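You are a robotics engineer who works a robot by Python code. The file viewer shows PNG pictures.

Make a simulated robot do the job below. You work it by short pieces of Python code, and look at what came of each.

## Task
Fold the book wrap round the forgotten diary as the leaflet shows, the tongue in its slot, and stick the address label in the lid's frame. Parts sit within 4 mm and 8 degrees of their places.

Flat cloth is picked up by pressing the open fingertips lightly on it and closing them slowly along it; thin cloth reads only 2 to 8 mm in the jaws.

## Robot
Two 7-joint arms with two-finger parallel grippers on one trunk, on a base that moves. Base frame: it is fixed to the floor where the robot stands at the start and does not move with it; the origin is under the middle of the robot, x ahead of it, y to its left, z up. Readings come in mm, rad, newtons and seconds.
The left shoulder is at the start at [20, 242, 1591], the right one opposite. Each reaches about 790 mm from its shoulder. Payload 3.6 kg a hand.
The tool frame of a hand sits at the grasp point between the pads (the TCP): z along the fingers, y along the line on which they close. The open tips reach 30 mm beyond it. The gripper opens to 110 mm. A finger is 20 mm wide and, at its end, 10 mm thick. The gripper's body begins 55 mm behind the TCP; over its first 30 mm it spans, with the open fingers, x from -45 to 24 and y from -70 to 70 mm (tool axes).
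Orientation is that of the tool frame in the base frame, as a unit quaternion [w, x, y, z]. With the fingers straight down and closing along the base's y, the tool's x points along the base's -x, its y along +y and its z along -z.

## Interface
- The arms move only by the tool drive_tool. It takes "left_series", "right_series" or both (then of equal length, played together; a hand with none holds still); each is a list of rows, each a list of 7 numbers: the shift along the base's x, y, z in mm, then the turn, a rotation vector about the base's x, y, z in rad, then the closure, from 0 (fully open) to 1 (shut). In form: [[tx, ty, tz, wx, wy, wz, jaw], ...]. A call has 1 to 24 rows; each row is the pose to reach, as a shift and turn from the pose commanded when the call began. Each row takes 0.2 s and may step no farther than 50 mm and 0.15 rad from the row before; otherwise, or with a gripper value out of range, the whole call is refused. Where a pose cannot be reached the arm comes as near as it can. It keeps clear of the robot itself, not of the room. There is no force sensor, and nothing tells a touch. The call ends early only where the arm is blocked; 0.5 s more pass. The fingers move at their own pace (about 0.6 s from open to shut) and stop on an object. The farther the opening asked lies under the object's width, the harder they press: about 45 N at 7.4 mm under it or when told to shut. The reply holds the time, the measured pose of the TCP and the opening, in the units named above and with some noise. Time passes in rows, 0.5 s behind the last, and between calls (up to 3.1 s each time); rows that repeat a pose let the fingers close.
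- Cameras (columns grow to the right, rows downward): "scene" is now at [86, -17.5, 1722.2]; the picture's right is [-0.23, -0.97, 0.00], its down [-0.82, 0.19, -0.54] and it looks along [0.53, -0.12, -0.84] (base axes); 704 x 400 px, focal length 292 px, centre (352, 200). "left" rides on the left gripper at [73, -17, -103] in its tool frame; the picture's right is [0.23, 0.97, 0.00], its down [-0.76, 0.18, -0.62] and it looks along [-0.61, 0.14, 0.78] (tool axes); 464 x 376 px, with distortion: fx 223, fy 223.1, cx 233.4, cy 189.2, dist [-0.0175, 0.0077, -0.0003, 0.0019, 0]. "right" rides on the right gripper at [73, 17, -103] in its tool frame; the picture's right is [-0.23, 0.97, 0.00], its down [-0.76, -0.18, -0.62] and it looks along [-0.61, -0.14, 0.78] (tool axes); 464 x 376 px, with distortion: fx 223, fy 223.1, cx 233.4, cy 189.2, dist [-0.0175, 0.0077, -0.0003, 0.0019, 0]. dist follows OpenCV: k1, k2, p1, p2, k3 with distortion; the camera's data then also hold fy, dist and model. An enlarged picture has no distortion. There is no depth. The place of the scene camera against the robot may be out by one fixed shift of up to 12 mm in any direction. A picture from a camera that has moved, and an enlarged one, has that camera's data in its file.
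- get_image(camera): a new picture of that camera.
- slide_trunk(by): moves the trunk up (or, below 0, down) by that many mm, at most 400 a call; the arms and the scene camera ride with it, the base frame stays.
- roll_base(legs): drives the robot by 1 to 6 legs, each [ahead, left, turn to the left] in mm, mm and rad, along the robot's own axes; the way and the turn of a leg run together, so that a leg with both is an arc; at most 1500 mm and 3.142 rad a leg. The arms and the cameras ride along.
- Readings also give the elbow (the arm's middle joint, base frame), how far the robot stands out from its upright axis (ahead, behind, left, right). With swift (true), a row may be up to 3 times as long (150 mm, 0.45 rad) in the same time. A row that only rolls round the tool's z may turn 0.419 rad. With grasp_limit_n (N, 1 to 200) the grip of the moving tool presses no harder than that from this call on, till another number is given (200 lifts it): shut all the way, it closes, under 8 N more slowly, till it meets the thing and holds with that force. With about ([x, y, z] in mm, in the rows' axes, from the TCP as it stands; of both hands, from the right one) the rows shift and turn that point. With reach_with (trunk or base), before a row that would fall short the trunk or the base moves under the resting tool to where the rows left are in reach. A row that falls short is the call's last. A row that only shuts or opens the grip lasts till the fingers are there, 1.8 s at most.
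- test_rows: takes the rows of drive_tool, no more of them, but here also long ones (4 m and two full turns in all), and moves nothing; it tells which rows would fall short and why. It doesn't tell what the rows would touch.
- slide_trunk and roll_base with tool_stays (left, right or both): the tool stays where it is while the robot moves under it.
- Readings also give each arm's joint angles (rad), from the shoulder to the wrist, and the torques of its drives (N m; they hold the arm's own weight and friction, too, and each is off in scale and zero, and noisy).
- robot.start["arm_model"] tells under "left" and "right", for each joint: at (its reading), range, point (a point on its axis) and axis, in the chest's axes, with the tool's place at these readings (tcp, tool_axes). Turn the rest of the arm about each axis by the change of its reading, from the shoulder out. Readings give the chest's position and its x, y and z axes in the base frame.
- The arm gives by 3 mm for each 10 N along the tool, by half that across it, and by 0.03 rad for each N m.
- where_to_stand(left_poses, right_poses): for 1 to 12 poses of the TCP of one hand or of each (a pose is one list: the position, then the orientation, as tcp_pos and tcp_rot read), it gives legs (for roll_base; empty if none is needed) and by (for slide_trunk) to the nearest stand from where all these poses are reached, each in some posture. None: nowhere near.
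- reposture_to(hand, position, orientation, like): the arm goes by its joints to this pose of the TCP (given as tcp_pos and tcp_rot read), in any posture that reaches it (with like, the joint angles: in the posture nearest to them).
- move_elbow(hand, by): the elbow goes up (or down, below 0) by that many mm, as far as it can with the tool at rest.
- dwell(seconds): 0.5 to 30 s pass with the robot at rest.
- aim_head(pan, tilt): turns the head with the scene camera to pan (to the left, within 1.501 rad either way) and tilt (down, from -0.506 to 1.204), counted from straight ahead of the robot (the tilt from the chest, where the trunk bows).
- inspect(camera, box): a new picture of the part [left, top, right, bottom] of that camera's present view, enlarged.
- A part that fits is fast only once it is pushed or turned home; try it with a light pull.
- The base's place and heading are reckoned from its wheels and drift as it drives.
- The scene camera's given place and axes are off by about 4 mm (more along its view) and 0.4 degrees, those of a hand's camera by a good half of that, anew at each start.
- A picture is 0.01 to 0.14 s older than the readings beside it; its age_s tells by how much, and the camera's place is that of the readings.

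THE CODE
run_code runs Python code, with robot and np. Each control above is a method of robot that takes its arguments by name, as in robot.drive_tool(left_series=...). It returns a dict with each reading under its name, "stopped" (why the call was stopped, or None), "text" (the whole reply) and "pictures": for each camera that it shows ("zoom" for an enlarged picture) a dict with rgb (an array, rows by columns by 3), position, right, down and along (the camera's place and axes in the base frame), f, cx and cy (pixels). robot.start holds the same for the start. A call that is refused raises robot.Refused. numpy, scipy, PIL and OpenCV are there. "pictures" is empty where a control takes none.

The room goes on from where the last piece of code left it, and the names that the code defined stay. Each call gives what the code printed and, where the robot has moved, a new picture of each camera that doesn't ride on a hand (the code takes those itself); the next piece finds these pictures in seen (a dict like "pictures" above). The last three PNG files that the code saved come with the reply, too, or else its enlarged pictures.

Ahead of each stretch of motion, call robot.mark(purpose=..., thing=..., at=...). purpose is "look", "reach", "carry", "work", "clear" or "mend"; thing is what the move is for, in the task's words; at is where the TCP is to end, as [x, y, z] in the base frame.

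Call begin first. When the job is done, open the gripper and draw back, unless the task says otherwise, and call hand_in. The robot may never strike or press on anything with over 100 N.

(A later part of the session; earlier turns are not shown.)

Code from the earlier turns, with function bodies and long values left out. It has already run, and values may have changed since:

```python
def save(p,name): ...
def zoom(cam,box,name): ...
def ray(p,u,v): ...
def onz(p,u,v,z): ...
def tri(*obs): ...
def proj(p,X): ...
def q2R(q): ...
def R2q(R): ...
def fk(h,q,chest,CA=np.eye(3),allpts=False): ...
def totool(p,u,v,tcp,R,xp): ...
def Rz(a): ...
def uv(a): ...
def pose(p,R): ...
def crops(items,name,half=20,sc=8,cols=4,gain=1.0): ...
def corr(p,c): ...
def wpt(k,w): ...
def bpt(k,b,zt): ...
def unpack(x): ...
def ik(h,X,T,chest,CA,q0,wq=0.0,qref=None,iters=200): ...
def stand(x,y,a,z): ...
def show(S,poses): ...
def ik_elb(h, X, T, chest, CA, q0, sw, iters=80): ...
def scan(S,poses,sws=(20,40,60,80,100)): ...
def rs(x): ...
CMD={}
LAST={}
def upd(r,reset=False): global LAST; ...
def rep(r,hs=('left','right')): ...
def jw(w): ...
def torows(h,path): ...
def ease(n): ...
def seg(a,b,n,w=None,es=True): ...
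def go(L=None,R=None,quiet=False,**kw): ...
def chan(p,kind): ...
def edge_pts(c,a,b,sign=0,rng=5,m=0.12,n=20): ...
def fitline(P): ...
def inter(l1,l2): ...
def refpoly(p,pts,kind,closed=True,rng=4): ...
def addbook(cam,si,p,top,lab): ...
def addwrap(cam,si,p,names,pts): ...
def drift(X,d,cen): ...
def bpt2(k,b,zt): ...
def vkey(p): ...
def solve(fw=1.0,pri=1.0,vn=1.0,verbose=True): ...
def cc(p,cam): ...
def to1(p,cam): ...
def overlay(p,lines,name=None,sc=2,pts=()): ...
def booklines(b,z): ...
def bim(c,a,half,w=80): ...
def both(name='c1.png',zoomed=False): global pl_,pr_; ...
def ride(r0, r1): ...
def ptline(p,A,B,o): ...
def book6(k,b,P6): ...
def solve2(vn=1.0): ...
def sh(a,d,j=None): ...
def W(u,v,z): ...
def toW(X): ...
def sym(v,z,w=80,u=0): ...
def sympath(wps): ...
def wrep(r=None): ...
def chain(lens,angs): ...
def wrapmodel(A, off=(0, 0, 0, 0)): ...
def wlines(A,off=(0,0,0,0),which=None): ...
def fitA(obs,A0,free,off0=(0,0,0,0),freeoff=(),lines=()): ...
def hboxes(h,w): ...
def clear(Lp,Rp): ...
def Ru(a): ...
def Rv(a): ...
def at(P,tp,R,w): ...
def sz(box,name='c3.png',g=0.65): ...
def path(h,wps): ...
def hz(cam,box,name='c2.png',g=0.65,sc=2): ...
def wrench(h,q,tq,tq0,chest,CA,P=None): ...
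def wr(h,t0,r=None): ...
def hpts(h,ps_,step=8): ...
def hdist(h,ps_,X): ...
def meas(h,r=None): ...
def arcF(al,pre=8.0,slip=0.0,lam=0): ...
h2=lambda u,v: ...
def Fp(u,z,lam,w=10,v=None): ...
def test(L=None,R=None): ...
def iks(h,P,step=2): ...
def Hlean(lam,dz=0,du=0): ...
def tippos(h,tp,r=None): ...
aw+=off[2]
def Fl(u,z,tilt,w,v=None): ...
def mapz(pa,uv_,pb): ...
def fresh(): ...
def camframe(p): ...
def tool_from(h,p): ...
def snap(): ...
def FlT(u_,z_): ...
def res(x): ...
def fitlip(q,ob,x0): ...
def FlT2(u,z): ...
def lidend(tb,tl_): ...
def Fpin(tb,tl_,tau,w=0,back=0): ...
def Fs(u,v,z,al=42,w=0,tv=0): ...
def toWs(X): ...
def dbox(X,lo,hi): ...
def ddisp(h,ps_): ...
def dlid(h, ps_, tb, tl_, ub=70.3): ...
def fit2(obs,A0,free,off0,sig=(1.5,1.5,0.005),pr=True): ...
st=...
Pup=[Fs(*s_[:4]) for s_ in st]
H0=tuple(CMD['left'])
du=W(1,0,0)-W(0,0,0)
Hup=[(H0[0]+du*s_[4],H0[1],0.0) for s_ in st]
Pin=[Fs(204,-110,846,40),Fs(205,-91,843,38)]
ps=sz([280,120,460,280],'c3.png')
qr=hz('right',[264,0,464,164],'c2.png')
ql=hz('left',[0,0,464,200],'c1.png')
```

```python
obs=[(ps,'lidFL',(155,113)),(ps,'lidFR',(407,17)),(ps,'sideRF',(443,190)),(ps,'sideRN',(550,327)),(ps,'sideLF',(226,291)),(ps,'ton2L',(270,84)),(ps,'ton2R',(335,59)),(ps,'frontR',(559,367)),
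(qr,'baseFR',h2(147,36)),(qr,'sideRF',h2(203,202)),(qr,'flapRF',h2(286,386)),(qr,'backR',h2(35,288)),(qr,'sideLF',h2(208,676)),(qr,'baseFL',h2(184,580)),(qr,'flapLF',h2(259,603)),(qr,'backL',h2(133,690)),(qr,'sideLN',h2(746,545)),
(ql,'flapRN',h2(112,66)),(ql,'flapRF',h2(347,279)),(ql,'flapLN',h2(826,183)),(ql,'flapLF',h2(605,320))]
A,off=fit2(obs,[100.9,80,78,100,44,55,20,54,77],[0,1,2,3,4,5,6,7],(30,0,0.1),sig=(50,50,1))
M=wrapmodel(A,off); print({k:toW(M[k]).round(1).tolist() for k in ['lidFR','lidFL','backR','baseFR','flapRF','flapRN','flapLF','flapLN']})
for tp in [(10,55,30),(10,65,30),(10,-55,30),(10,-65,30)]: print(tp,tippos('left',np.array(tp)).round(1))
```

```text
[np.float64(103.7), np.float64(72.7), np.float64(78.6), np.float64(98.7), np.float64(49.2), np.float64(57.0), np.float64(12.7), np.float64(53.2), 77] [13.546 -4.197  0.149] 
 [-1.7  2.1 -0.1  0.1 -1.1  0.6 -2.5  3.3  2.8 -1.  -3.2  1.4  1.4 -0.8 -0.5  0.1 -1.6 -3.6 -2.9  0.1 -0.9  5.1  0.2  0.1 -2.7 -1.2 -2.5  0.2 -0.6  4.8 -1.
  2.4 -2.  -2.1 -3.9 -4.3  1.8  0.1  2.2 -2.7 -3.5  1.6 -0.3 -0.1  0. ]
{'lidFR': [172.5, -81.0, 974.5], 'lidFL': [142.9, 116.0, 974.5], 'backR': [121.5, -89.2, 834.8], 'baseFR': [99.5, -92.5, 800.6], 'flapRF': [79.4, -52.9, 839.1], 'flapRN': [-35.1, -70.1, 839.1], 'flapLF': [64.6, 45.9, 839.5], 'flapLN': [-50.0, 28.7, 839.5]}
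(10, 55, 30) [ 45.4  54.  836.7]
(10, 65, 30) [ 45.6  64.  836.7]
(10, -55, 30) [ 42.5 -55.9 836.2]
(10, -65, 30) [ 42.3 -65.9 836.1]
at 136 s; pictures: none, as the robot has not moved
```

```python
from scipy.spatial.transform import Rotation as Rot
FR=np.zeros(3)
def setframe(off):
    o=W(off[0],off[1],0); FR[:]=[o[0],o[1],aw+off[2]]
def RN(): return Rot.from_rotvec([0,0,FR[2]]).as_matrix()
def Wn(u,v,z): return np.array([FR[0],FR[1],0])+RN()@np.array([u,v,z],float)
def toN(X): return (np.asarray(X,float)-np.array([FR[0],FR[1],0]))@RN()
def rx(a): return Rot.from_rotvec([np.radians(a),0,0]).as_matrix()
def ry(a): return Rot.from_rotvec([0,np.radians(a),0]).as_matrix()
def rz(a): return Rot.from_rotvec([0,0,np.radians(a)]).as_matrix()
DW=np.array([[-1,0,0],[0,1,0],[0,0,-1.]])      # down, closing along v, camera toward the robot
DR=np.array([[0,-1,0],[-1,0,0],[0,0,-1.]])     # down, closing along u, camera on the right
def Hn(u,v,z,lean,yaw=0,w=110,tp=(10,0,30),roll=0):
    return at(Wn(u,v,z),np.array(tp,float),RN()@rz(yaw)@rx(roll)@ry(-lean)@DW,w)
def Fn(u,v,z,al=42,tv=0,yaw=0,w=0,tp=(0,0,30)):
    return at(Wn(u,v,z),np.array(tp,float),RN()@rz(yaw)@ry(tv)@rx(al)@DR,w)
def tipN(h,tp,cmd=False):
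    p,R=(CMD[h][0],CMD[h][1]) if cmd else meas(h)[:2]
    return toN(p+R@np.array(tp,float)).round(1)
setframe(off); print(FR)
yw=-np.degrees(off[2])
e=tipN('left',(10,0,30),True); f=tipN('right',(0,0,30),True); print(e,f,tipN('left',(10,0,30)))
a=Hn(*e,50,yw); b=Fn(*f,42,0,yw)
print(np.abs(a[0]-CMD['left'][0]).max(),np.abs(a[1]-CMD['left'][1]).max(),np.abs(b[0]-CMD['right'][0]).max(),np.abs(b[1]-CMD['right'][1]).max())
def dlidN(h,ps_,tb,tl_):
    X=toN(hpts(h,ps_)); a=np.radians(tb); f=np.radians(tb+tl_)
    o=np.array([71.9+40.8*np.cos(a),800.6+40.8*np.sin(a)]); e=np.array([np.cos(f),np.sin(f)]); n=np.array([np.sin(f),-np.cos(f)])
    d=X[:,[0,2]]-o; s=d@e; t=d@n-1
    ds=np.maximum(np.maximum(-s,s-149),0); dv=np.maximum(np.abs(X[:,1])-99.5,0)
    D=np.sqrt(ds**2+dv**2+t**2)*np.where((t<0)&(t>-12)&(ds+dv==0),-1,1); i=D.argmin()
    return float(round(D[i],1)),round(s[i]),round(X[i,1])
print(dlidN('right',meas('right')[:2]+(1.0,),57,12.7))
Hs=[Hn(33,-1,835,50,-8.3),Hn(28,-1,838.5,50.5,-7.5),Hn(18,-0.5,839,51,-6),Hn(6,0,839,52,-4.3),Hn(-7,0,839,53,-2.6),Hn(-20,0,839,54,-1.2),Hn(-32,0,839,55,0)]
Fr=[Fn(132,-99,890,42,4,-7),Fn(130,-97,890,42,9,-5),Fn(128,-95,890,42,14,-3),Fn(126,-93,890,42,18,0)]
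for p_ in Fr: print(dlidN('right',p_,57,12.7),ddisp('right',p_))
print(test(L=Hs,R=Fr+[Fr[-1]]*3)['text']); iks('left',Hs)
```

```text
[ 647.24271883 -337.63804069    0.25936806]
[ 33.7  -1.2 830.3] [ 133.  -100.7  890. ] [ 30.5  -1.3 836.4]
0.1489945671045234 0.010010959214596174 0.04414970625225578 2.220446049250313e-16
(3.5, 74, -98)
(2.3, 75, -96) 61
(1.2, 75, -95) 54
(-0.7, 82, -99) 47
(-1.0, 82, -98) 41
left hand would fall short: row 6, 7 (row 6: the arm would meet the robot's body; short by 7.0 mm and 0.017 rad; no clear posture reaches the last pose from here; it does with the base -71.0 mm ahead and -71.0 to the left; it does with the tool turned by [-0.105, -0.419, -0.297] rad about the base axes; with reach_with the robot looks for a place from which the rows are in reach)
left hand would fall short: row 6, 7 (row 6: the arm would meet the robot's body; short by 7.0 mm and 0.017 rad; no clear posture reaches the last pose from here; it does with the base -71.0 mm ahead and -71.0 to the left; it does with the tool turned by [-0.105, -0.419, -0.297] rad about the base axes; with reach_with the robot looks for a place from which the rows are in reach)
0 [ 0.76 -0.17 -1.62  1.56  0.63 -2.3   2.5 ] 0.0 elb [539. -60. 979.] wr [ 518. -349.  984.]
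2 [ 0.7  -0.2  -1.6   1.55  0.61 -2.39  2.55] 0.0 elb [523. -71. 971.] wr [ 502. -359.  985.]
4 [ 0.6  -0.26 -1.6   1.5   0.55 -2.5   2.63] 0.0 elb [495. -87. 961.] wr [ 475. -375.  979.]
6 [ 0.52 -0.31 -1.61  1.45  0.49 -2.58  2.7 ] 0.0 elb [ 469. -102.  955.] wr [ 448. -391.  973.]
at 136 s; pictures: scene
```

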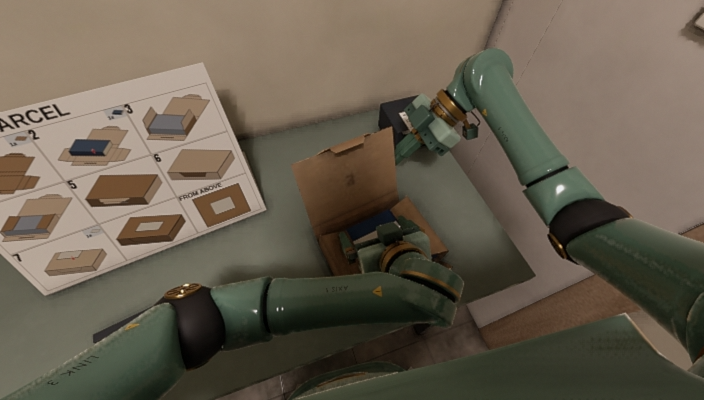

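```python
import io,contextlib
def tq(L=None,R=None):
    with contextlib.redirect_stdout(io.StringIO()):
        t=test(L=L,R=R)['text']
    return t[:230]
for lean,yaw,u in [(45,-8,-40),(45,-4,-40),(45,0,-40),(50,-8,-40),(42,0,-42)]:
    p_=Hn(u,0,839,lean,yaw); print(lean,yaw,u,toN(p_[0]).round(0),(p_[0]-186*p_[1][:,2]).round(0),tq(L=[p_]))
for lean,yaw,u,z in [(15,0,-108,820),(20,0,-108,820),(25,0,-108,820),(25,0,-73,830),(30,0,-73,830),(35,0,-73,830),(25,0,-100,816),(30,0,-100,816),(35,-15,-100,816),(45,-25,-100,816),(50,-35,-100,816)]:
    p_=Hn(u,0,z,lean,yaw,tp=(-10,0,30)); print(lean,yaw,u,(p_[0]-186*p_[1][:,2]).round(0),tq(L=[p_]))
```

```text
45 -8 -40 [-54.   2. 867.] [ 464. -365.  999.] left hand would fall short: row 1 (row 1: the arm would meet the robot's body; short by 21.0 mm and 0.017 rad; no clear posture reaches the last pose from here; it does with the base -100.0 mm ahead and 0.0 to the left; it does wi
45 -4 -40 [-54.   1. 867.] [ 466. -375.  999.] left hand would fall short: row 1 (row 1: the arm would meet the robot's body; short by 11.0 mm and 0.017 rad; no clear posture reaches the last pose from here; it does with the base -100.0 mm ahead and 0.0 to the left; it does wi
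45 0 -40 [-54.  -0. 867.] [ 468. -385.  999.] left hand would fall short: row 1 (row 1: the arm would meet the robot's body; short by 12.0 mm and 0.035 rad; no clear posture reaches the last pose from here; it does with the base -100.0 mm ahead and 0.0 to the left; it does wi
50 -8 -40 [-56.   2. 866.] [ 451. -367.  986.] left hand would fall short: row 1 (row 1: the arm would meet the robot's body; short by 25.0 mm and 0.0 rad; no clear posture reaches the last pose from here; it does with the base -100.0 mm ahead and 0.0 to the left; it does with
42 0 -42 [-55.  -0. 868.] [ 474. -384. 1006.] left hand would fall short: row 1 (row 1: the arm would meet the robot's body; short by 13.0 mm and 0.035 rad; no clear posture reaches the last pose from here; it does with the base -100.0 mm ahead and 0.0 to the left; it does wi
15 0 -108 [ 479. -382. 1026.] every row is in reach
20 0 -108 [ 462. -387. 1020.] left hand would fall short: row 1 (row 1: the arm would meet the robot's body; short by 34.0 mm and 0.14 rad; no clear posture reaches the last pose from here; it does with the base -100.0 mm ahead and 0.0 to the left; it does wit
25 0 -108 [ 446. -391. 1012.] left hand would fall short: row 1 (row 1: the arm would meet the robot's body; short by 50.0 mm and 0.157 rad; no clear posture reaches the last pose from here; it does with the base -71.0 mm ahead and -71.0 to the left; with reac
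25 0 -73 [ 480. -382. 1022.] left hand would fall short: row 1 (row 1: the arm would meet the robot's body; short by 7.0 mm and 0.035 rad; no clear posture reaches the last pose from here; it does with the base -100.0 mm ahead and 0.0 to the left; it does wit
30 0 -73 [ 464. -386. 1012.] left hand would fall short: row 1 (row 1: the arm would meet the robot's body; short by 27.0 mm and 0.087 rad; no clear posture reaches the last pose from here; it does with the base -71.0 mm ahead and -71.0 to the left; it does w
35 0 -73 [ 449. -390. 1001.] left hand would fall short: row 1 (row 1: the arm would meet the robot's body; short by 41.0 mm and 0.105 rad; no clear posture reaches the last pose from here; it does with the base -71.0 mm ahead and -71.0 to the left; with reac
25 0 -100 [ 454. -389. 1008.] left hand would fall short: row 1 (row 1: the arm would meet the robot's body; short by 30.0 mm and 0.105 rad; no clear posture reaches the last pose from here; it does with the base -71.0 mm ahead and -71.0 to the left; it does w
30 0 -100 [ 438. -393.  998.] left hand would fall short: row 1 (row 1: the arm would meet the robot's body; short by 48.0 mm and 0.122 rad; no clear posture reaches the last pose from here; it does with the base -71.0 mm ahead and -71.0 to the left; with reac
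35 -15 -100 [ 419. -363.  987.] left hand would fall short: row 1 (row 1: the arm would meet the robot's body; short by 81.0 mm and 0.157 rad; no clear posture reaches the last pose from here; it does with the base -100.0 mm ahead and 0.0 to the left; it does wi
45 -25 -100 [ 393. -335.  962.] left hand would fall short: row 1 (row 1: the arm would meet the robot's body; short by 93.0 mm and 0.192 rad; no clear posture reaches the last pose from here; it does with the base -100.0 mm ahead and 0.0 to the left; with reach
50 -35 -100 [ 389. -304.  947.] left hand would fall short: row 1 (row 1: the arm would meet the robot's body; short by 101.0 mm and 0.314 rad; no clear posture reaches the last pose from here; it does with the base -71.0 mm ahead and 71.0 to the left; with reac
at 136 s; pictures: scene
```

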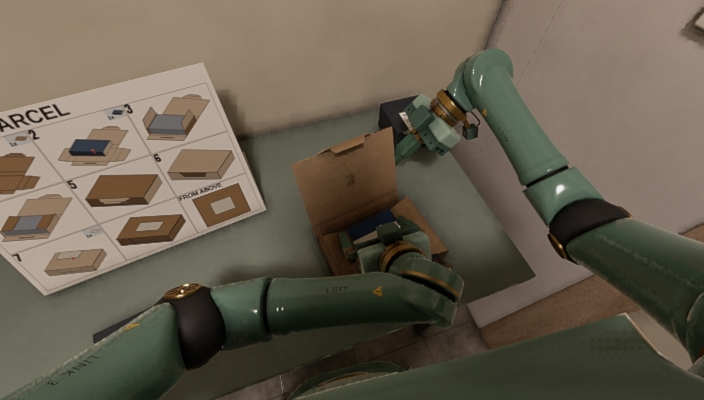

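```python
pre={k:np.array(LAST[k]) for k in ['left_tcp_pos','right_tcp_pos']}
robot.mark(purpose='work',thing='side flaps of the book wrap',at=[float(x) for x in LAST['left_tcp_pos']])
r=robot.roll_base(legs=[[-100,0,0]],tool_stays='both')
print(r['text'][:1500])
upd(r); rep(r)
print({k:(np.array(r[k])-pre[k]).round(1) for k in pre})
both('c1.png')
```

```text
time: 138.2
left_tcp_pos: [660.9, -331.0, 864.1]
left_tcp_rot: [0.43, -0.04, 0.901, 0.023]
left_grip_width: 109.2
left_joint angles: [0.998, -0.173, -1.641, 1.333, 0.635, -1.927, 2.314]
left_joint torques: [5.82, -0.53, 2.55, -1.15, 1.97, 1.54, 0.41]
left_elbow: [489.3, -62.8, 1029.6]
right_tcp_pos: [805.2, -420.0, 911.3]
right_tcp_rot: [-0.239, 0.696, -0.622, -0.266]
right_grip_width: 0.0
right_joint angles: [1.122, 0.236, -0.316, 0.588, 1.798, -2.033, -1.0]
right_joint torques: [16.86, 1.52, 2.11, 5.7, 0.79, 0.3, 0.09]
right_elbow: [533.3, -528.7, 1080.6]
trunk travel left (down, up): [-337.0, 426.0]
robot x, y, heading: [199.2, -219.0, -0.001]
stands out: [680.0, 310.0, 303.0, 382.0]
chest position: [237.3, -222.1, 1223.0]
chest axes: [[0.9934, 0.0012, -0.1148], [-0.0012, 1.0, 0.0001], [0.1148, 0.0, 0.9934]]
head pan, tilt: [-0.229, 0.998]
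t 138.2 stopped None base [199.2, -219.0, -0.001] chest [237.3, -222.1, 1223.0] out [680.0, 310.0, 303.0, 382.0]
  left [ 660.9 -331.   864.1] dev [-2.7  0.8  6.9] rot dev [ 0.009 -0.017 -0.008] w 109.2 elb [489.3, -62.8, 1029.6] 
      q [0.998, -0.173, -1.641, 1.333, 0.635, -1.927, 2.314] tq [5.82, -0.53, 2.55, -1.15, 1.97, 1.54, 0.41]
  right [ 805.2 -420.   911.3] dev [ 1.4  0.8 -1. ] rot dev [-0.001 -0.002  0.001] w 0.0 elb [533.3, -528.7, 1080.6] 
      q [1.122, 0.236, -0.316, 0.588, 1.798, -2.033, -1.0] tq [16.86, 1.52, 2.11, 5.7, 0.79, 0.3, 0.09]
{'left_tcp_pos': array([0.7, 1.6, 1. ]), 'right_tcp_pos': array([ 0.7,  0.5, -0.7])}
at 138 s; pictures: scene, c1.png
```

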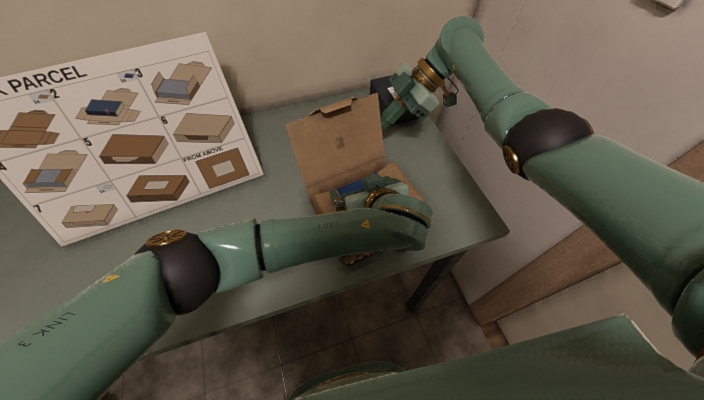

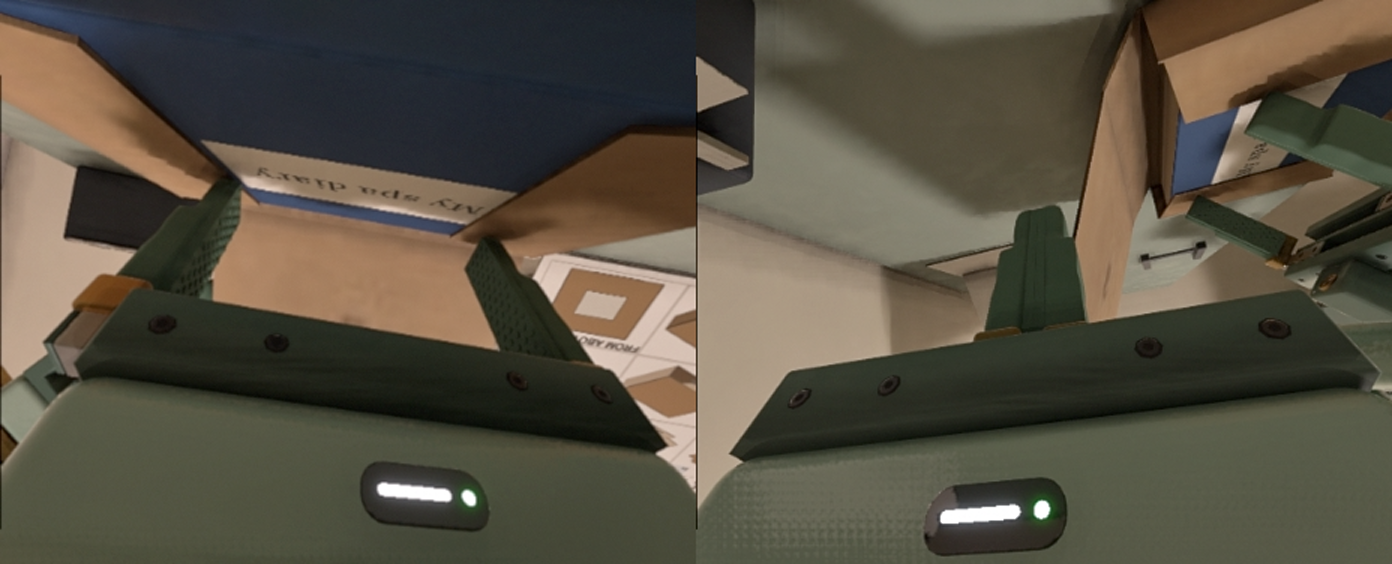

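```python
Hs=[Hn(33,-1,836,50,-8.3),Hn(29,-1,838.5,50.5,-7.5),Hn(19,-0.5,838.5,51,-6),Hn(6,0,838.5,52,-4.3),Hn(-7,0,838.5,53,-2.6),Hn(-20,0,838.5,54,-1.2),Hn(-34,0,838.5,55,0)]
print(tq(L=Hs))
for lean,u,z in [(35,-108,820),(40,-108,820),(45,-108,820),(45,-100,816),(50,-100,816),(55,-60,850)]:
    p_=Hn(u,0,z,lean,0,tp=(-10,0,30)); print(lean,u,(p_[0]-186*p_[1][:,2]).round(0),tq(L=[p_])[:110])
robot.mark(purpose='work',thing='side flaps of the book wrap',at=[float(x) for x in Hs[-1][0]])
r=go(L=Hs[:4])
print(tipN('left',(10,60,30)),tipN('left',(10,-60,30)))
both('c1.png')
qr=hz('right',[264,0,464,164],'c2.png')
```

```text
every row is in reach
35 -108 [ 415. -399.  991.] every row is in reach
40 -108 [ 401. -403.  979.] every row is in reach
45 -108 [ 388. -406.  966.] left hand would fall short: row 1 (row 1: the arm would meet the robot's body; short by 18.0 mm and 0.017 rad;
45 -100 [ 396. -404.  962.] left hand would fall short: row 1 (row 1: the arm would meet the robot's body; short by 26.0 mm and 0.035 rad;
50 -100 [ 384. -407.  947.] left hand would fall short: row 1 (row 1: the arm would meet the robot's body; short by 39.0 mm and 0.035 rad;
55 -60 [ 413. -400.  966.] every row is in reach
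t 139.5 stopped None base [199.4, -219.0, -0.001] chest [238.1, -220.8, 1223.6] out [682.0, 310.0, 306.0, 382.0]
  left [ 634.2 -339.5  872. ] dev [-1.7 -0.2  7.2] rot dev [ 0.013 -0.013 -0.007] w 109.2 elb [467.7, -78.9, 1009.3] 
      q [0.899, -0.232, -1.588, 1.34, 0.609, -2.131, 2.423] tq [9.54, -7.25, 4.53, 3.65, -0.57, -0.39, -0.08]
[  9.7  60.1 846.5] [ -0.2 -59.4 845.3]
at 140 s; pictures: scene, c1.png, c2.png
```

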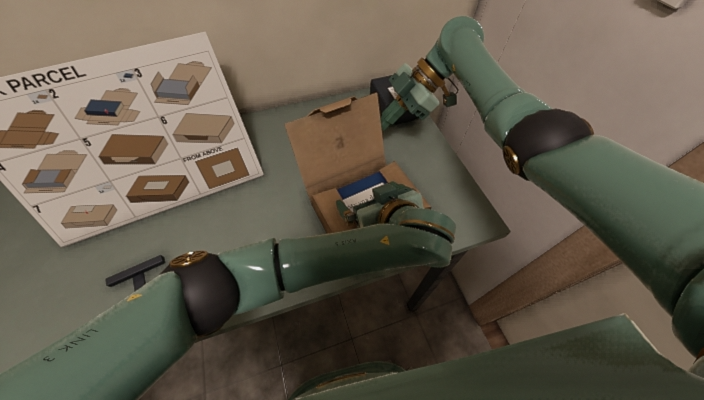

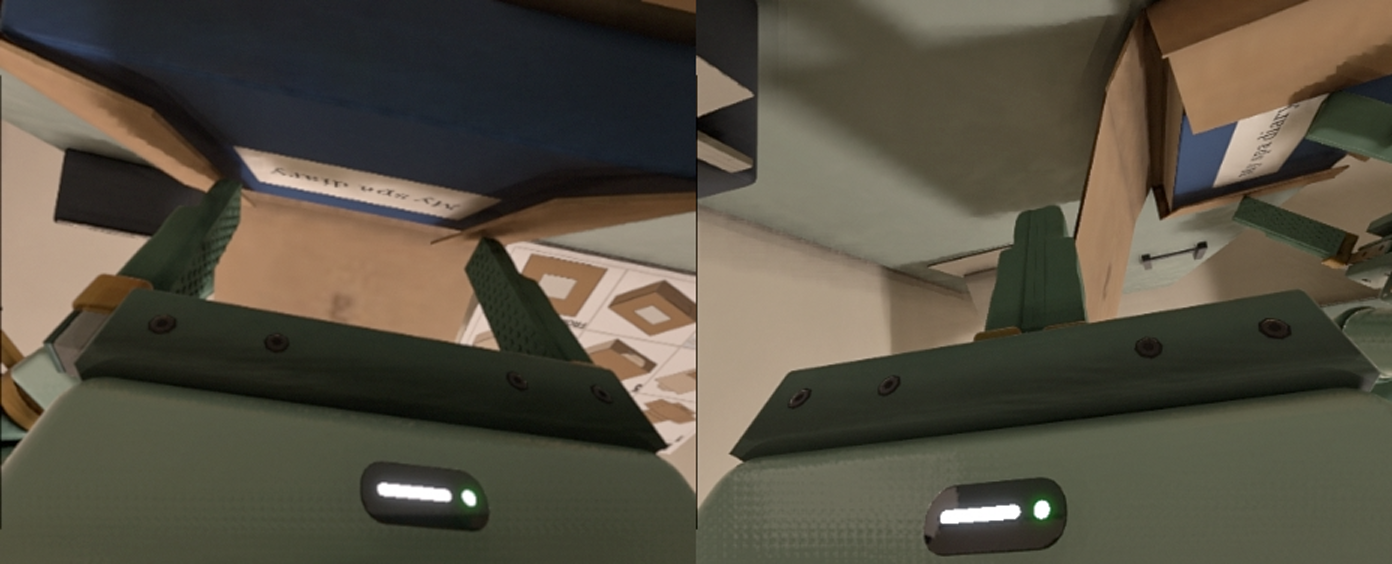

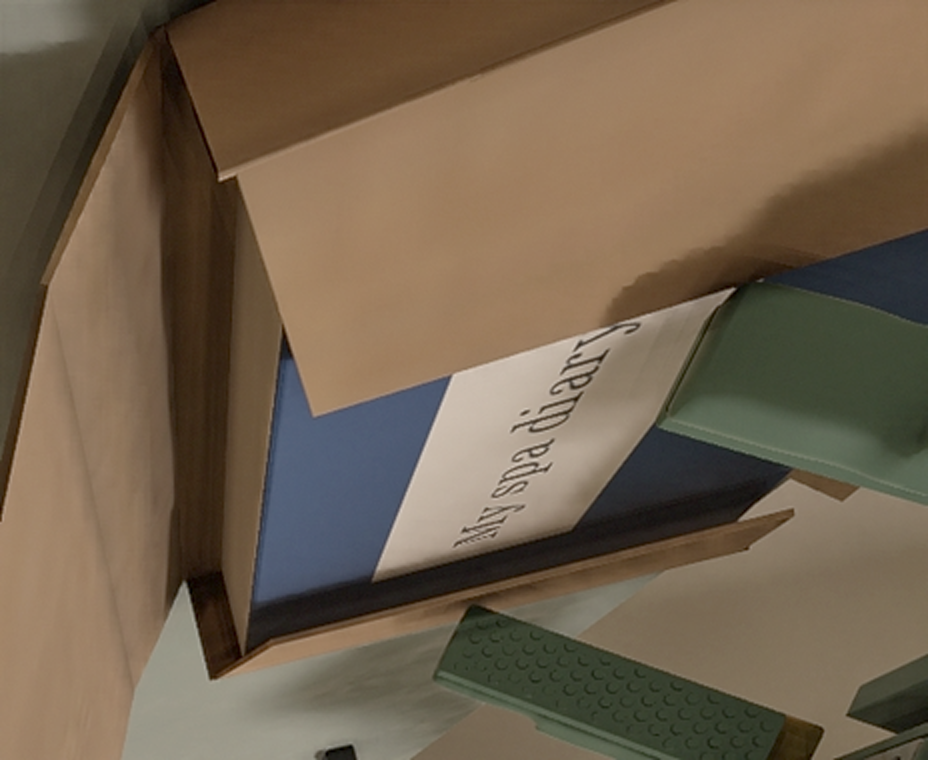

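```python
for h in ('left','right'):
    p,R=meas(h)[:2]; CMD[h][0]=p.copy(); CMD[h][1]=R.copy()
CMD['left'][0][2]-=1.0
ql=hz('left',[110,85,190,150],'c1.png')
qr2=hz('right',[390,35,450,85],'c2.png')
ql2=hz('left',[0,0,464,200],'c3.png')
```

```text
at 140 s; pictures: c1.png, c2.png, c3.png
```

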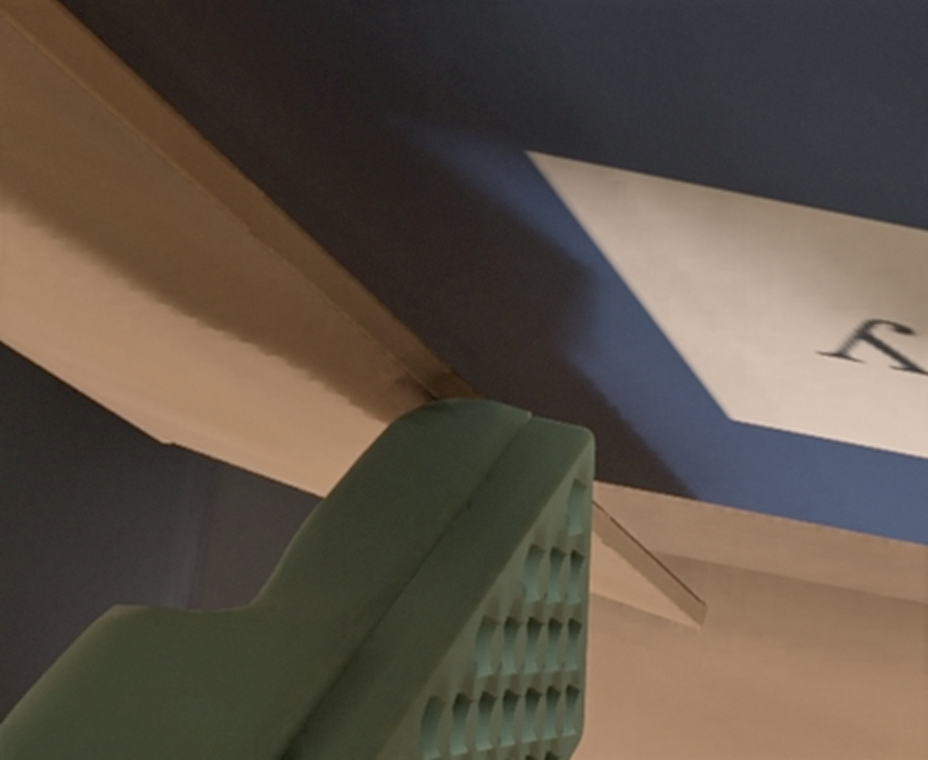

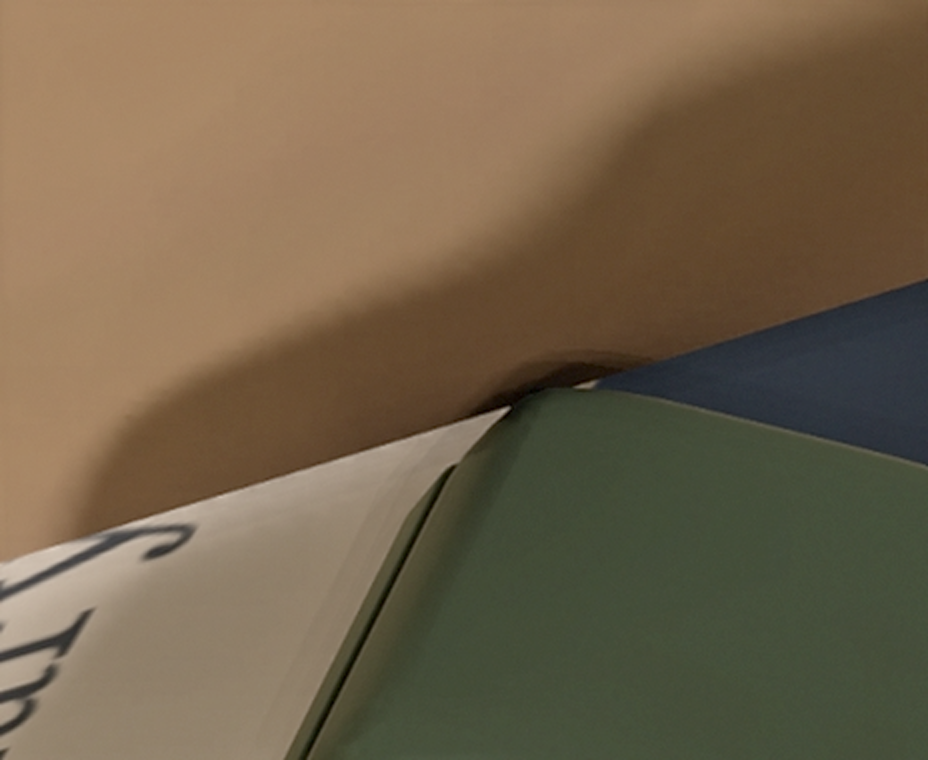

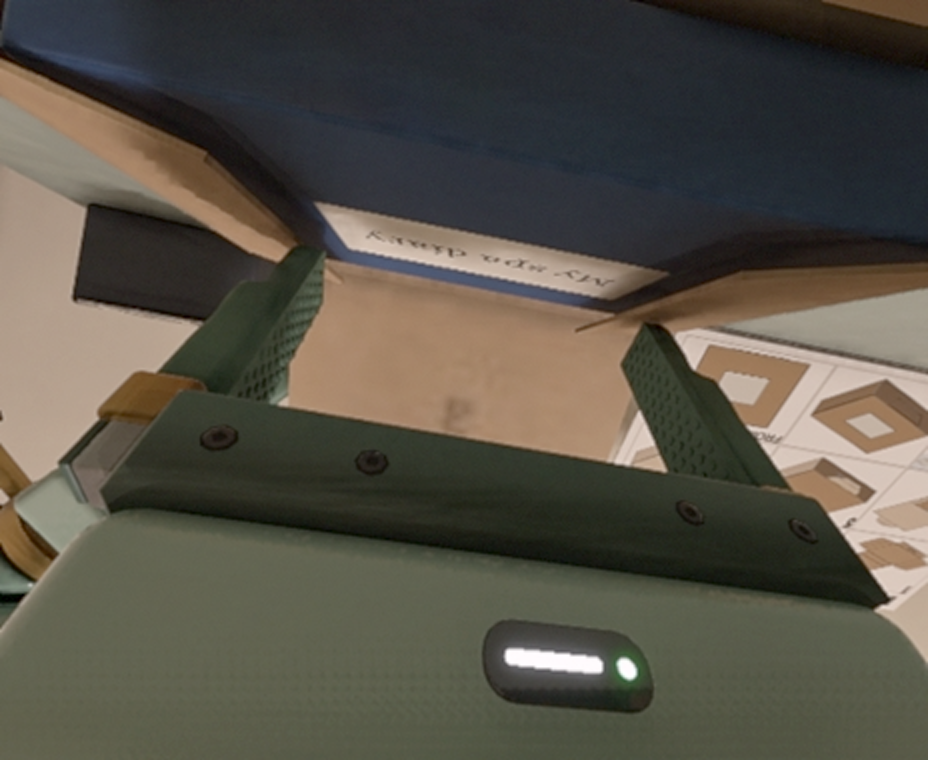

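```python
print(tipN('left',(10,0,30),True))
Hs=[Hn(3,-0.2,840,52,-4.3),Hn(-3,-1.5,837.5,52.5,-3.5),Hn(-13,-3.2,837.5,53,-2.4),Hn(-24,-4.5,837.5,54,-1.2),Hn(-35,-5,837.5,55,0)]
print(tq(L=Hs))
robot.mark(purpose='work',thing='side flaps of the book wrap',at=[float(x) for x in Hs[-1][0]])
r=go(L=Hs)
print(tipN('left',(10,60,30)),tipN('left',(10,-60,30)))
ql2=hz('left',[0,0,464,200],'c1.png')
qr=hz('right',[264,0,464,164],'c2.png')
ps=sz([270,80,450,250],'c3.png')
```

```text
[  4.8   0.3 844.9]
every row is in reach
t 141.4 stopped None base [199.4, -219.0, -0.001] chest [238.0, -221.0, 1223.7] out [682.0, 310.0, 309.0, 382.0]
  left [ 596.8 -355.9  864.1] dev [0.3 0.4 1.2] rot dev [-0.005 -0.006 -0.   ] w 109.1 elb [452.0, -106.9, 1009.7] 
      q [0.864, -0.332, -1.679, 1.257, 0.688, -2.288, 2.66] tq [7.06, -8.6, 3.74, 3.57, 0.19, -0.05, -0.19]
[-34.5  55.1 838.4] [-34.5 -64.9 839.2]
at 141 s; pictures: scene, c1.png, c2.png, c3.png
```

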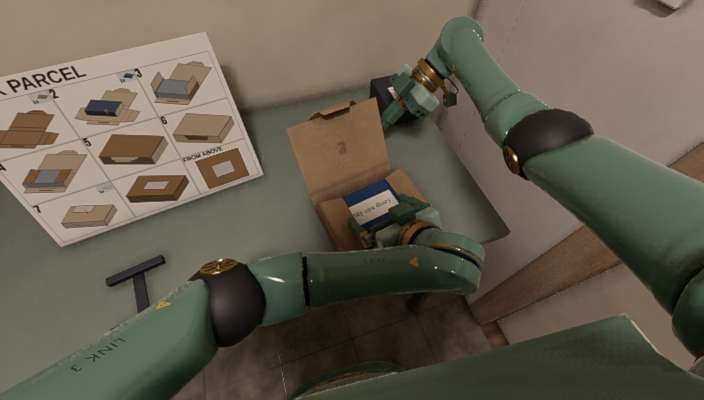

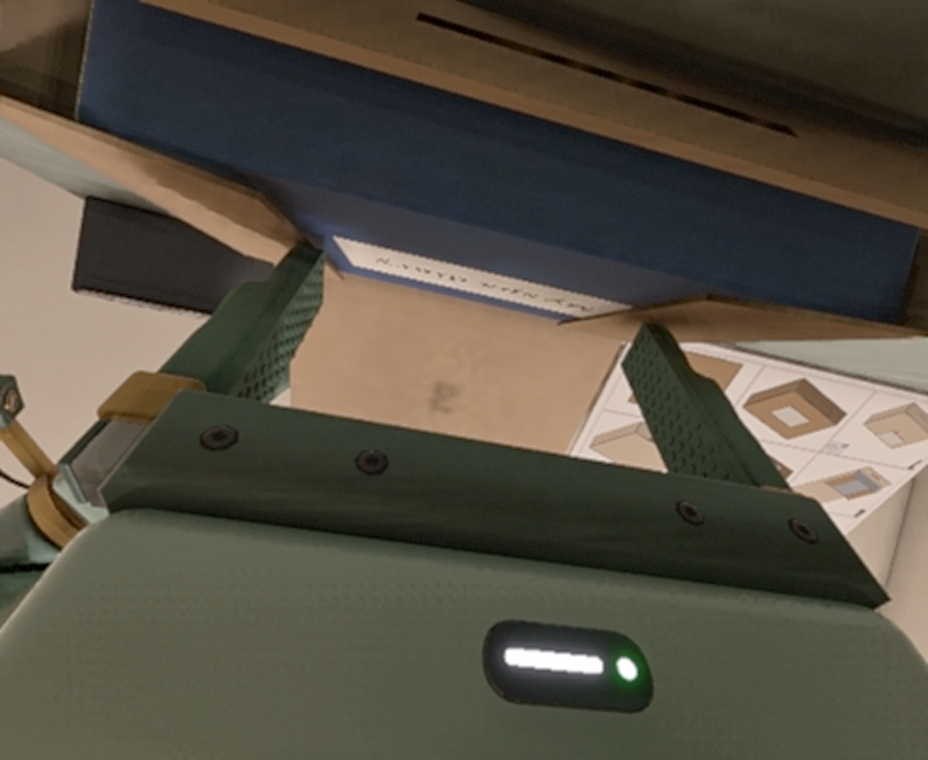

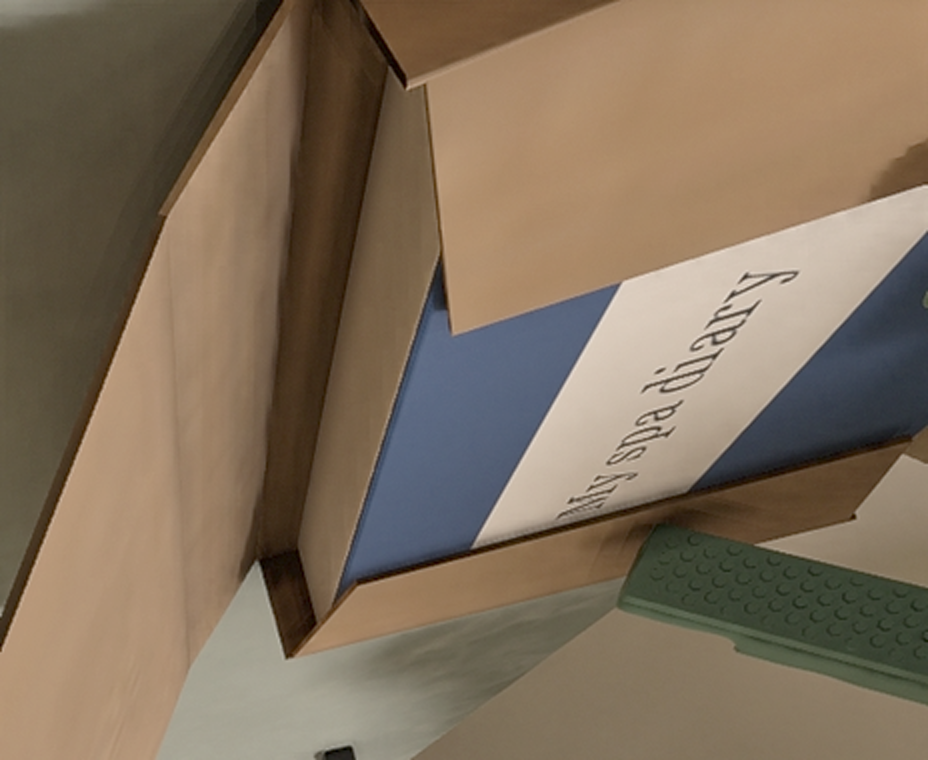

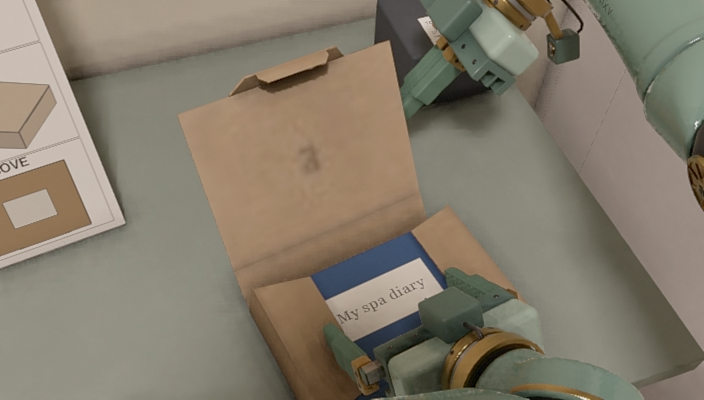

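```python
obs=[(ps,'lidFL',(178,117)),(ps,'lidFR',(388,41)),(ps,'sideRF',(448,208)),(ps,'sideLF',(253,290)),(ps,'flapLF',(311,277)),(ps,'flapRF',(412,232)),(ps,'ton2L',(272,84)),(ps,'ton2R',(326,63)),
(qr,'sideRF',h2(408,86)),(qr,'flapRF',h2(453,333)),(qr,'backR',h2(164,215)),(qr,'sideLF',h2(289,657)),(qr,'baseFL',h2(260,560)),(qr,'flapLF',h2(355,583)),(qr,'backL',h2(188,668)),(qr,'sideLN',h2(855,517)),(qr,'flapLN',h2(911,439)),
(ql2,'flapRN',h2(243,186)),(ql2,'flapRF',h2(343,277)),(ql2,'flapLN',h2(707,296)),(ql2,'flapLF',h2(559,322)),(ql2,'slot0R',h2(421,14)),(ql2,'slot0L',h2(790,127))]
A,off=fit2(obs,[100.9,80,78,100,44,55,12,54,77],[0,1,2,3,4,5,6,7],(0,-8,0.15),sig=(50,50,1))
setframe(off); print(FR)
M=wrapmodel(A,off); print({k:toN(M[k]).round(1).tolist() for k in ['lidFR','lidFL','backR','baseFR','flapRF','flapRN','flapLF','flapLN','frontL']})
for tp in [(10,55,30),(10,65,30),(10,-55,30),(10,-65,30)]: print(tp,tipN('left',tp))
print(tipN('right',(0,0,30)))
```

```text
[np.float64(102.3), np.float64(75.1), np.float64(70.2), np.float64(103.8), np.float64(53.4), np.float64(47.9), np.float64(11.4), np.float64(52.0), 77] [-10.185  -9.851   0.157] 
 [-0.8 -0.3  1.9  0.1 -1.  -2.   0.6  0.1 -0.7  1.1 -0.4  0.1 -3.3  0.3  1.1  0.5 -1.6 -3.9 -0.9  0.3 -0.2 -0.6 -1.5 -1.2 -1.1 -1.1  1.4  1.3  0.8  0.3  0.3
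 -1.9  2.1  0.3  5.8  1.5  0.3  0.6  3.3 -1.7 -0.1  0.2 -0.8 -0.4 -1.1 -0.4 -0.2 -0.   0. ]
[ 624.27653913 -345.86465082    0.26702431]
{'lidFR': [175.3, -99.6, 958.9], 'lidFL': [175.3, 99.6, 958.9], 'backR': [99.3, -100.1, 830.9], 'baseFR': [71.9, -100.1, 800.6], 'flapRF': [57.9, -63.4, 840.4], 'flapRN': [-57.9, -63.4, 840.4], 'flapLF': [57.9, 42.8, 838.8], 'flapLN': [-57.9, 42.8, 838.8], 'frontL': [-95.3, 99.6, 832.1]}
(10, 55, 30) [ -9.8  52.3 838.4]
(10, 65, 30) [ -9.7  62.3 838.4]
(10, -55, 30) [-10.6 -57.7 839.1]
(10, -65, 30) [-10.7 -67.7 839.2]
[158.2 -99.6 888.4]
at 141 s; pictures: none, as the robot has not moved
```

```python
e=tipN('left',(10,0,30),True); print(e)
yH=np.degrees(0.25936806-FR[2])
Hl=[Hn(e[0],e[1],e[2]-dz,l,yH) for l,dz in [(56,1),(58,2),(60,3),(62,3),(64,3),(65,3),(65,3),(65,3)]]
Fp_=[Fn(*a[:3],42,0,a[3]) for a in [(148,-98.5,889,-8),(130,-97,890,-5.5),(111,-96,890,-3),(93,-95,887,0),(80,-91,884,2),(69,-85,881,3),(61,-81,879,3),(57,-80,878,3)]]
for p_ in Fp_:
    for t in np.arange(0,130,0.5):
        tb=min(29+t*0.6,91); d=dlidN('right',p_,tb,30+t-tb)
        if d[0]>=0.3: break
    print('phi',30+t,round(tb),d)
print(tq(L=Hl,R=Fp_)); clear(Hl,Fp_)
def lidpts(tb,tl_,lam=53,ton=77):
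    a=np.radians(tb); f=np.radians(tb+tl_); l=f+np.radians(lam); t=l+np.radians(ton)
    o=np.array([71.9+40.8*np.cos(a),800.6+40.8*np.sin(a)]); U=lambda x:np.array([np.cos(x),np.sin(x)])
    out=[]
    for s in np.linspace(0,149,50): out+=[(*(o+s*U(f)),v) for v in np.linspace(-99,99,41)]
    E=o+148.9*U(f)
    for s in np.linspace(0,22,8): out+=[(*(E+s*U(l)),v) for v in np.linspace(-1,1,25)*(53.6-s*11.6/22)]
    for s in np.linspace(0,12.2,5): out+=[(*(E+22*U(l)+s*U(t)),v) for v in np.linspace(-31,31,15)]
    o=np.array(out)[:,[0,2,1]]
    return o@RN().T+np.array([FR[0],FR[1],0])
for ph in (130,135,138,141,145): print(ph,hdist('left',Hl[-1],lidpts(90,ph-90)).min().round(1))
```

```text
[-10.7  -2.9 837.5]
phi 30.0 29 (31.0, 74, -107)
phi 30.0 29 (40.1, 59, -105)
phi 30.0 29 (49.2, 43, -104)
phi 30.0 29 (55.3, 26, -102)
phi 30.0 29 (59.0, 13, -98)
phi 30.0 29 (61.8, 3, -92)
phi 30.0 29 (64.3, -5, -88)
phi 30.0 29 (65.9, -9, -87)
left hand would fall short: row 6, 7, 8 (row 6: the arm would meet the robot's body; short by 2.0 mm and 0.052 rad; no clear posture reaches the last pose from here; it does with the base -71.0 mm ahead and -71.0 to the left; it d
hand-hand [143, 129, 112, 96, 82, 70, 61, 57]
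130 26.5
135 12.8
138 4.7
141 0.0
145 0.0
at 141 s; pictures: scene
```

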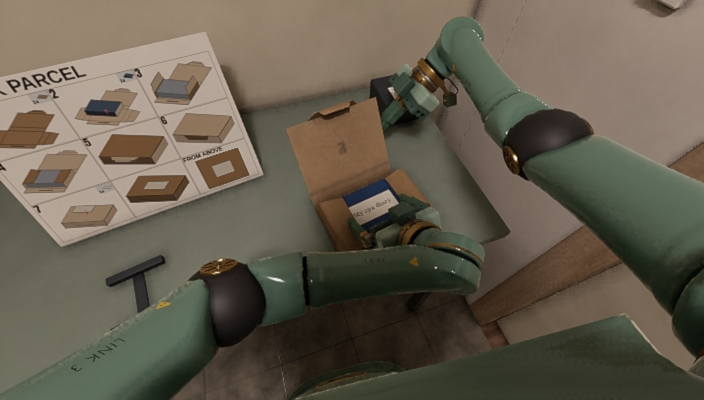

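```python
Hl=[Hn(e[0],e[1],e[2]-dz,l,yH) for l,dz in [(56,1),(57.5,2),(59,3),(60.5,3),(62,3),(62,3),(62,3),(62,3)]]
Fp_=[Fn(*a[:3],42,0,a[3]) for a in [(148,-98.5,889,-8),(130,-97,890,-5.5),(111,-96,890,-3),(94,-95,887,0),(82,-91,884,2),(72,-86,881,3),(65,-82,879.5,3),(62,-81,879,3)]]
def phi_touch(p_,tbf=lambda t:min(29+t*0.6,91)):
    for t in np.arange(150,0,-0.5):
        tb=tbf(t); d=dlidN('right',p_,tb,30+t-tb)
        if d[0]<=0.8: return 30+t,round(tb),d
for p_ in Fp_: print(phi_touch(p_))
for ph in (130,133,135,138): print(ph,hdist('left',Hl[-1],lidpts(90,ph-90)).min().round(1))
t=tq(L=Hl,R=Fp_); print(t)
if t.startswith('every'):
    robot.mark(purpose='work',thing='lid of the book wrap',at=[float(x) for x in Fp_[-1][0]])
    r=go(L=Hl,R=Fp_)
    ps=sz([270,110,450,280],'c3.png'); both('c1.png')
```

```text
(np.float64(62.0), 48, (0.1, 81, -96))
(np.float64(72.0), 54, (0.7, 74, -95))
(np.float64(84.0), 61, (0.8, 74, -100))
(np.float64(95.5), 68, (0.7, 49, -95))
(np.float64(107.5), 76, (0.8, 38, -99))
(np.float64(117.5), 82, (0.6, 37, -94))
(np.float64(124.5), 86, (0.7, 37, -90))
(np.float64(127.0), 87, (0.5, 38, -89))
130 21.7
133 13.6
135 8.2
138 0.0
every row is in reach
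t 143.9 stopped None base [199.4, -219.0, -0.001] chest [239.5, -220.2, 1223.7] out [613.0, 310.0, 312.0, 424.0]
  left [ 594.7 -357.8  859.7] dev [ 1.  -0.7  2.3] rot dev [-0.001 -0.013  0.006] w 108.6 elb [462.5, -125.3, 1038.4] 
      q [0.997, -0.405, -1.936, 1.182, 0.894, -2.337, 2.906] tq [5.02, -6.09, 3.29, 1.43, 1.5, 1.98, -0.08]
  right [ 712.1 -427.1  902.1] dev [ 0.3 -0.4  0.8] rot dev [ 0.    -0.007  0.   ] w 0.0 elb [465.7, -576.8, 1014.9] 
      q [0.799, 0.405, -0.351, 1.19, 2.122, -2.292, -0.735] tq [12.72, 3.71, 3.47, 5.04, 0.82, 0.27, 0.13]
at 144 s; pictures: scene, c3.png, c1.png
```

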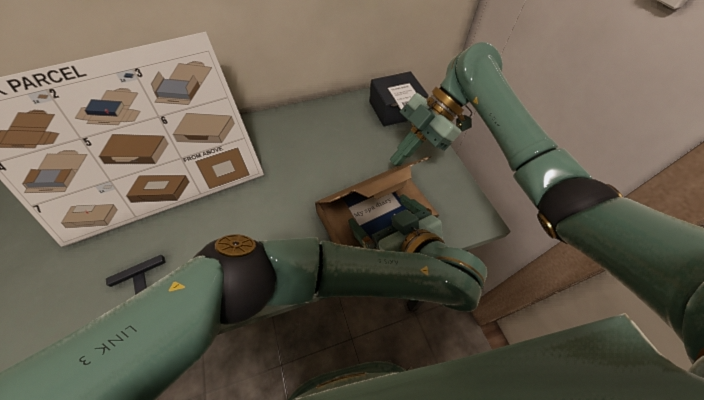

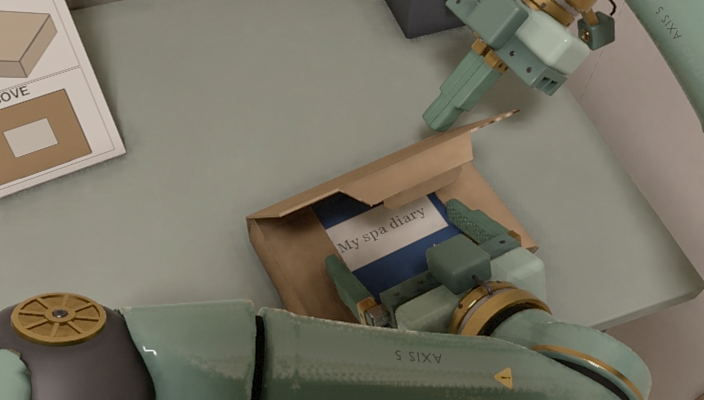

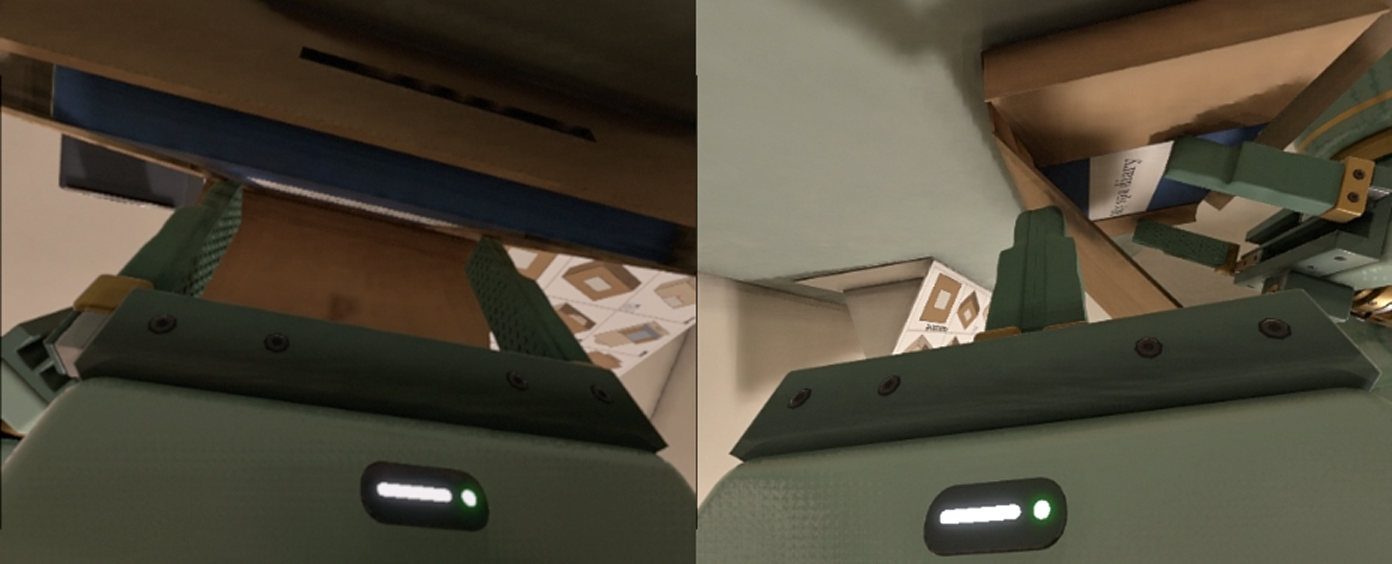

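```python
ps=sz([305,140,445,240],'c3.png')
qr=hz('right',[170,15,370,215],'c2.png')
ql2=hz('left',[0,0,464,200],'c1.png')
```

```text
at 144 s; pictures: c3.png, c2.png, c1.png
```

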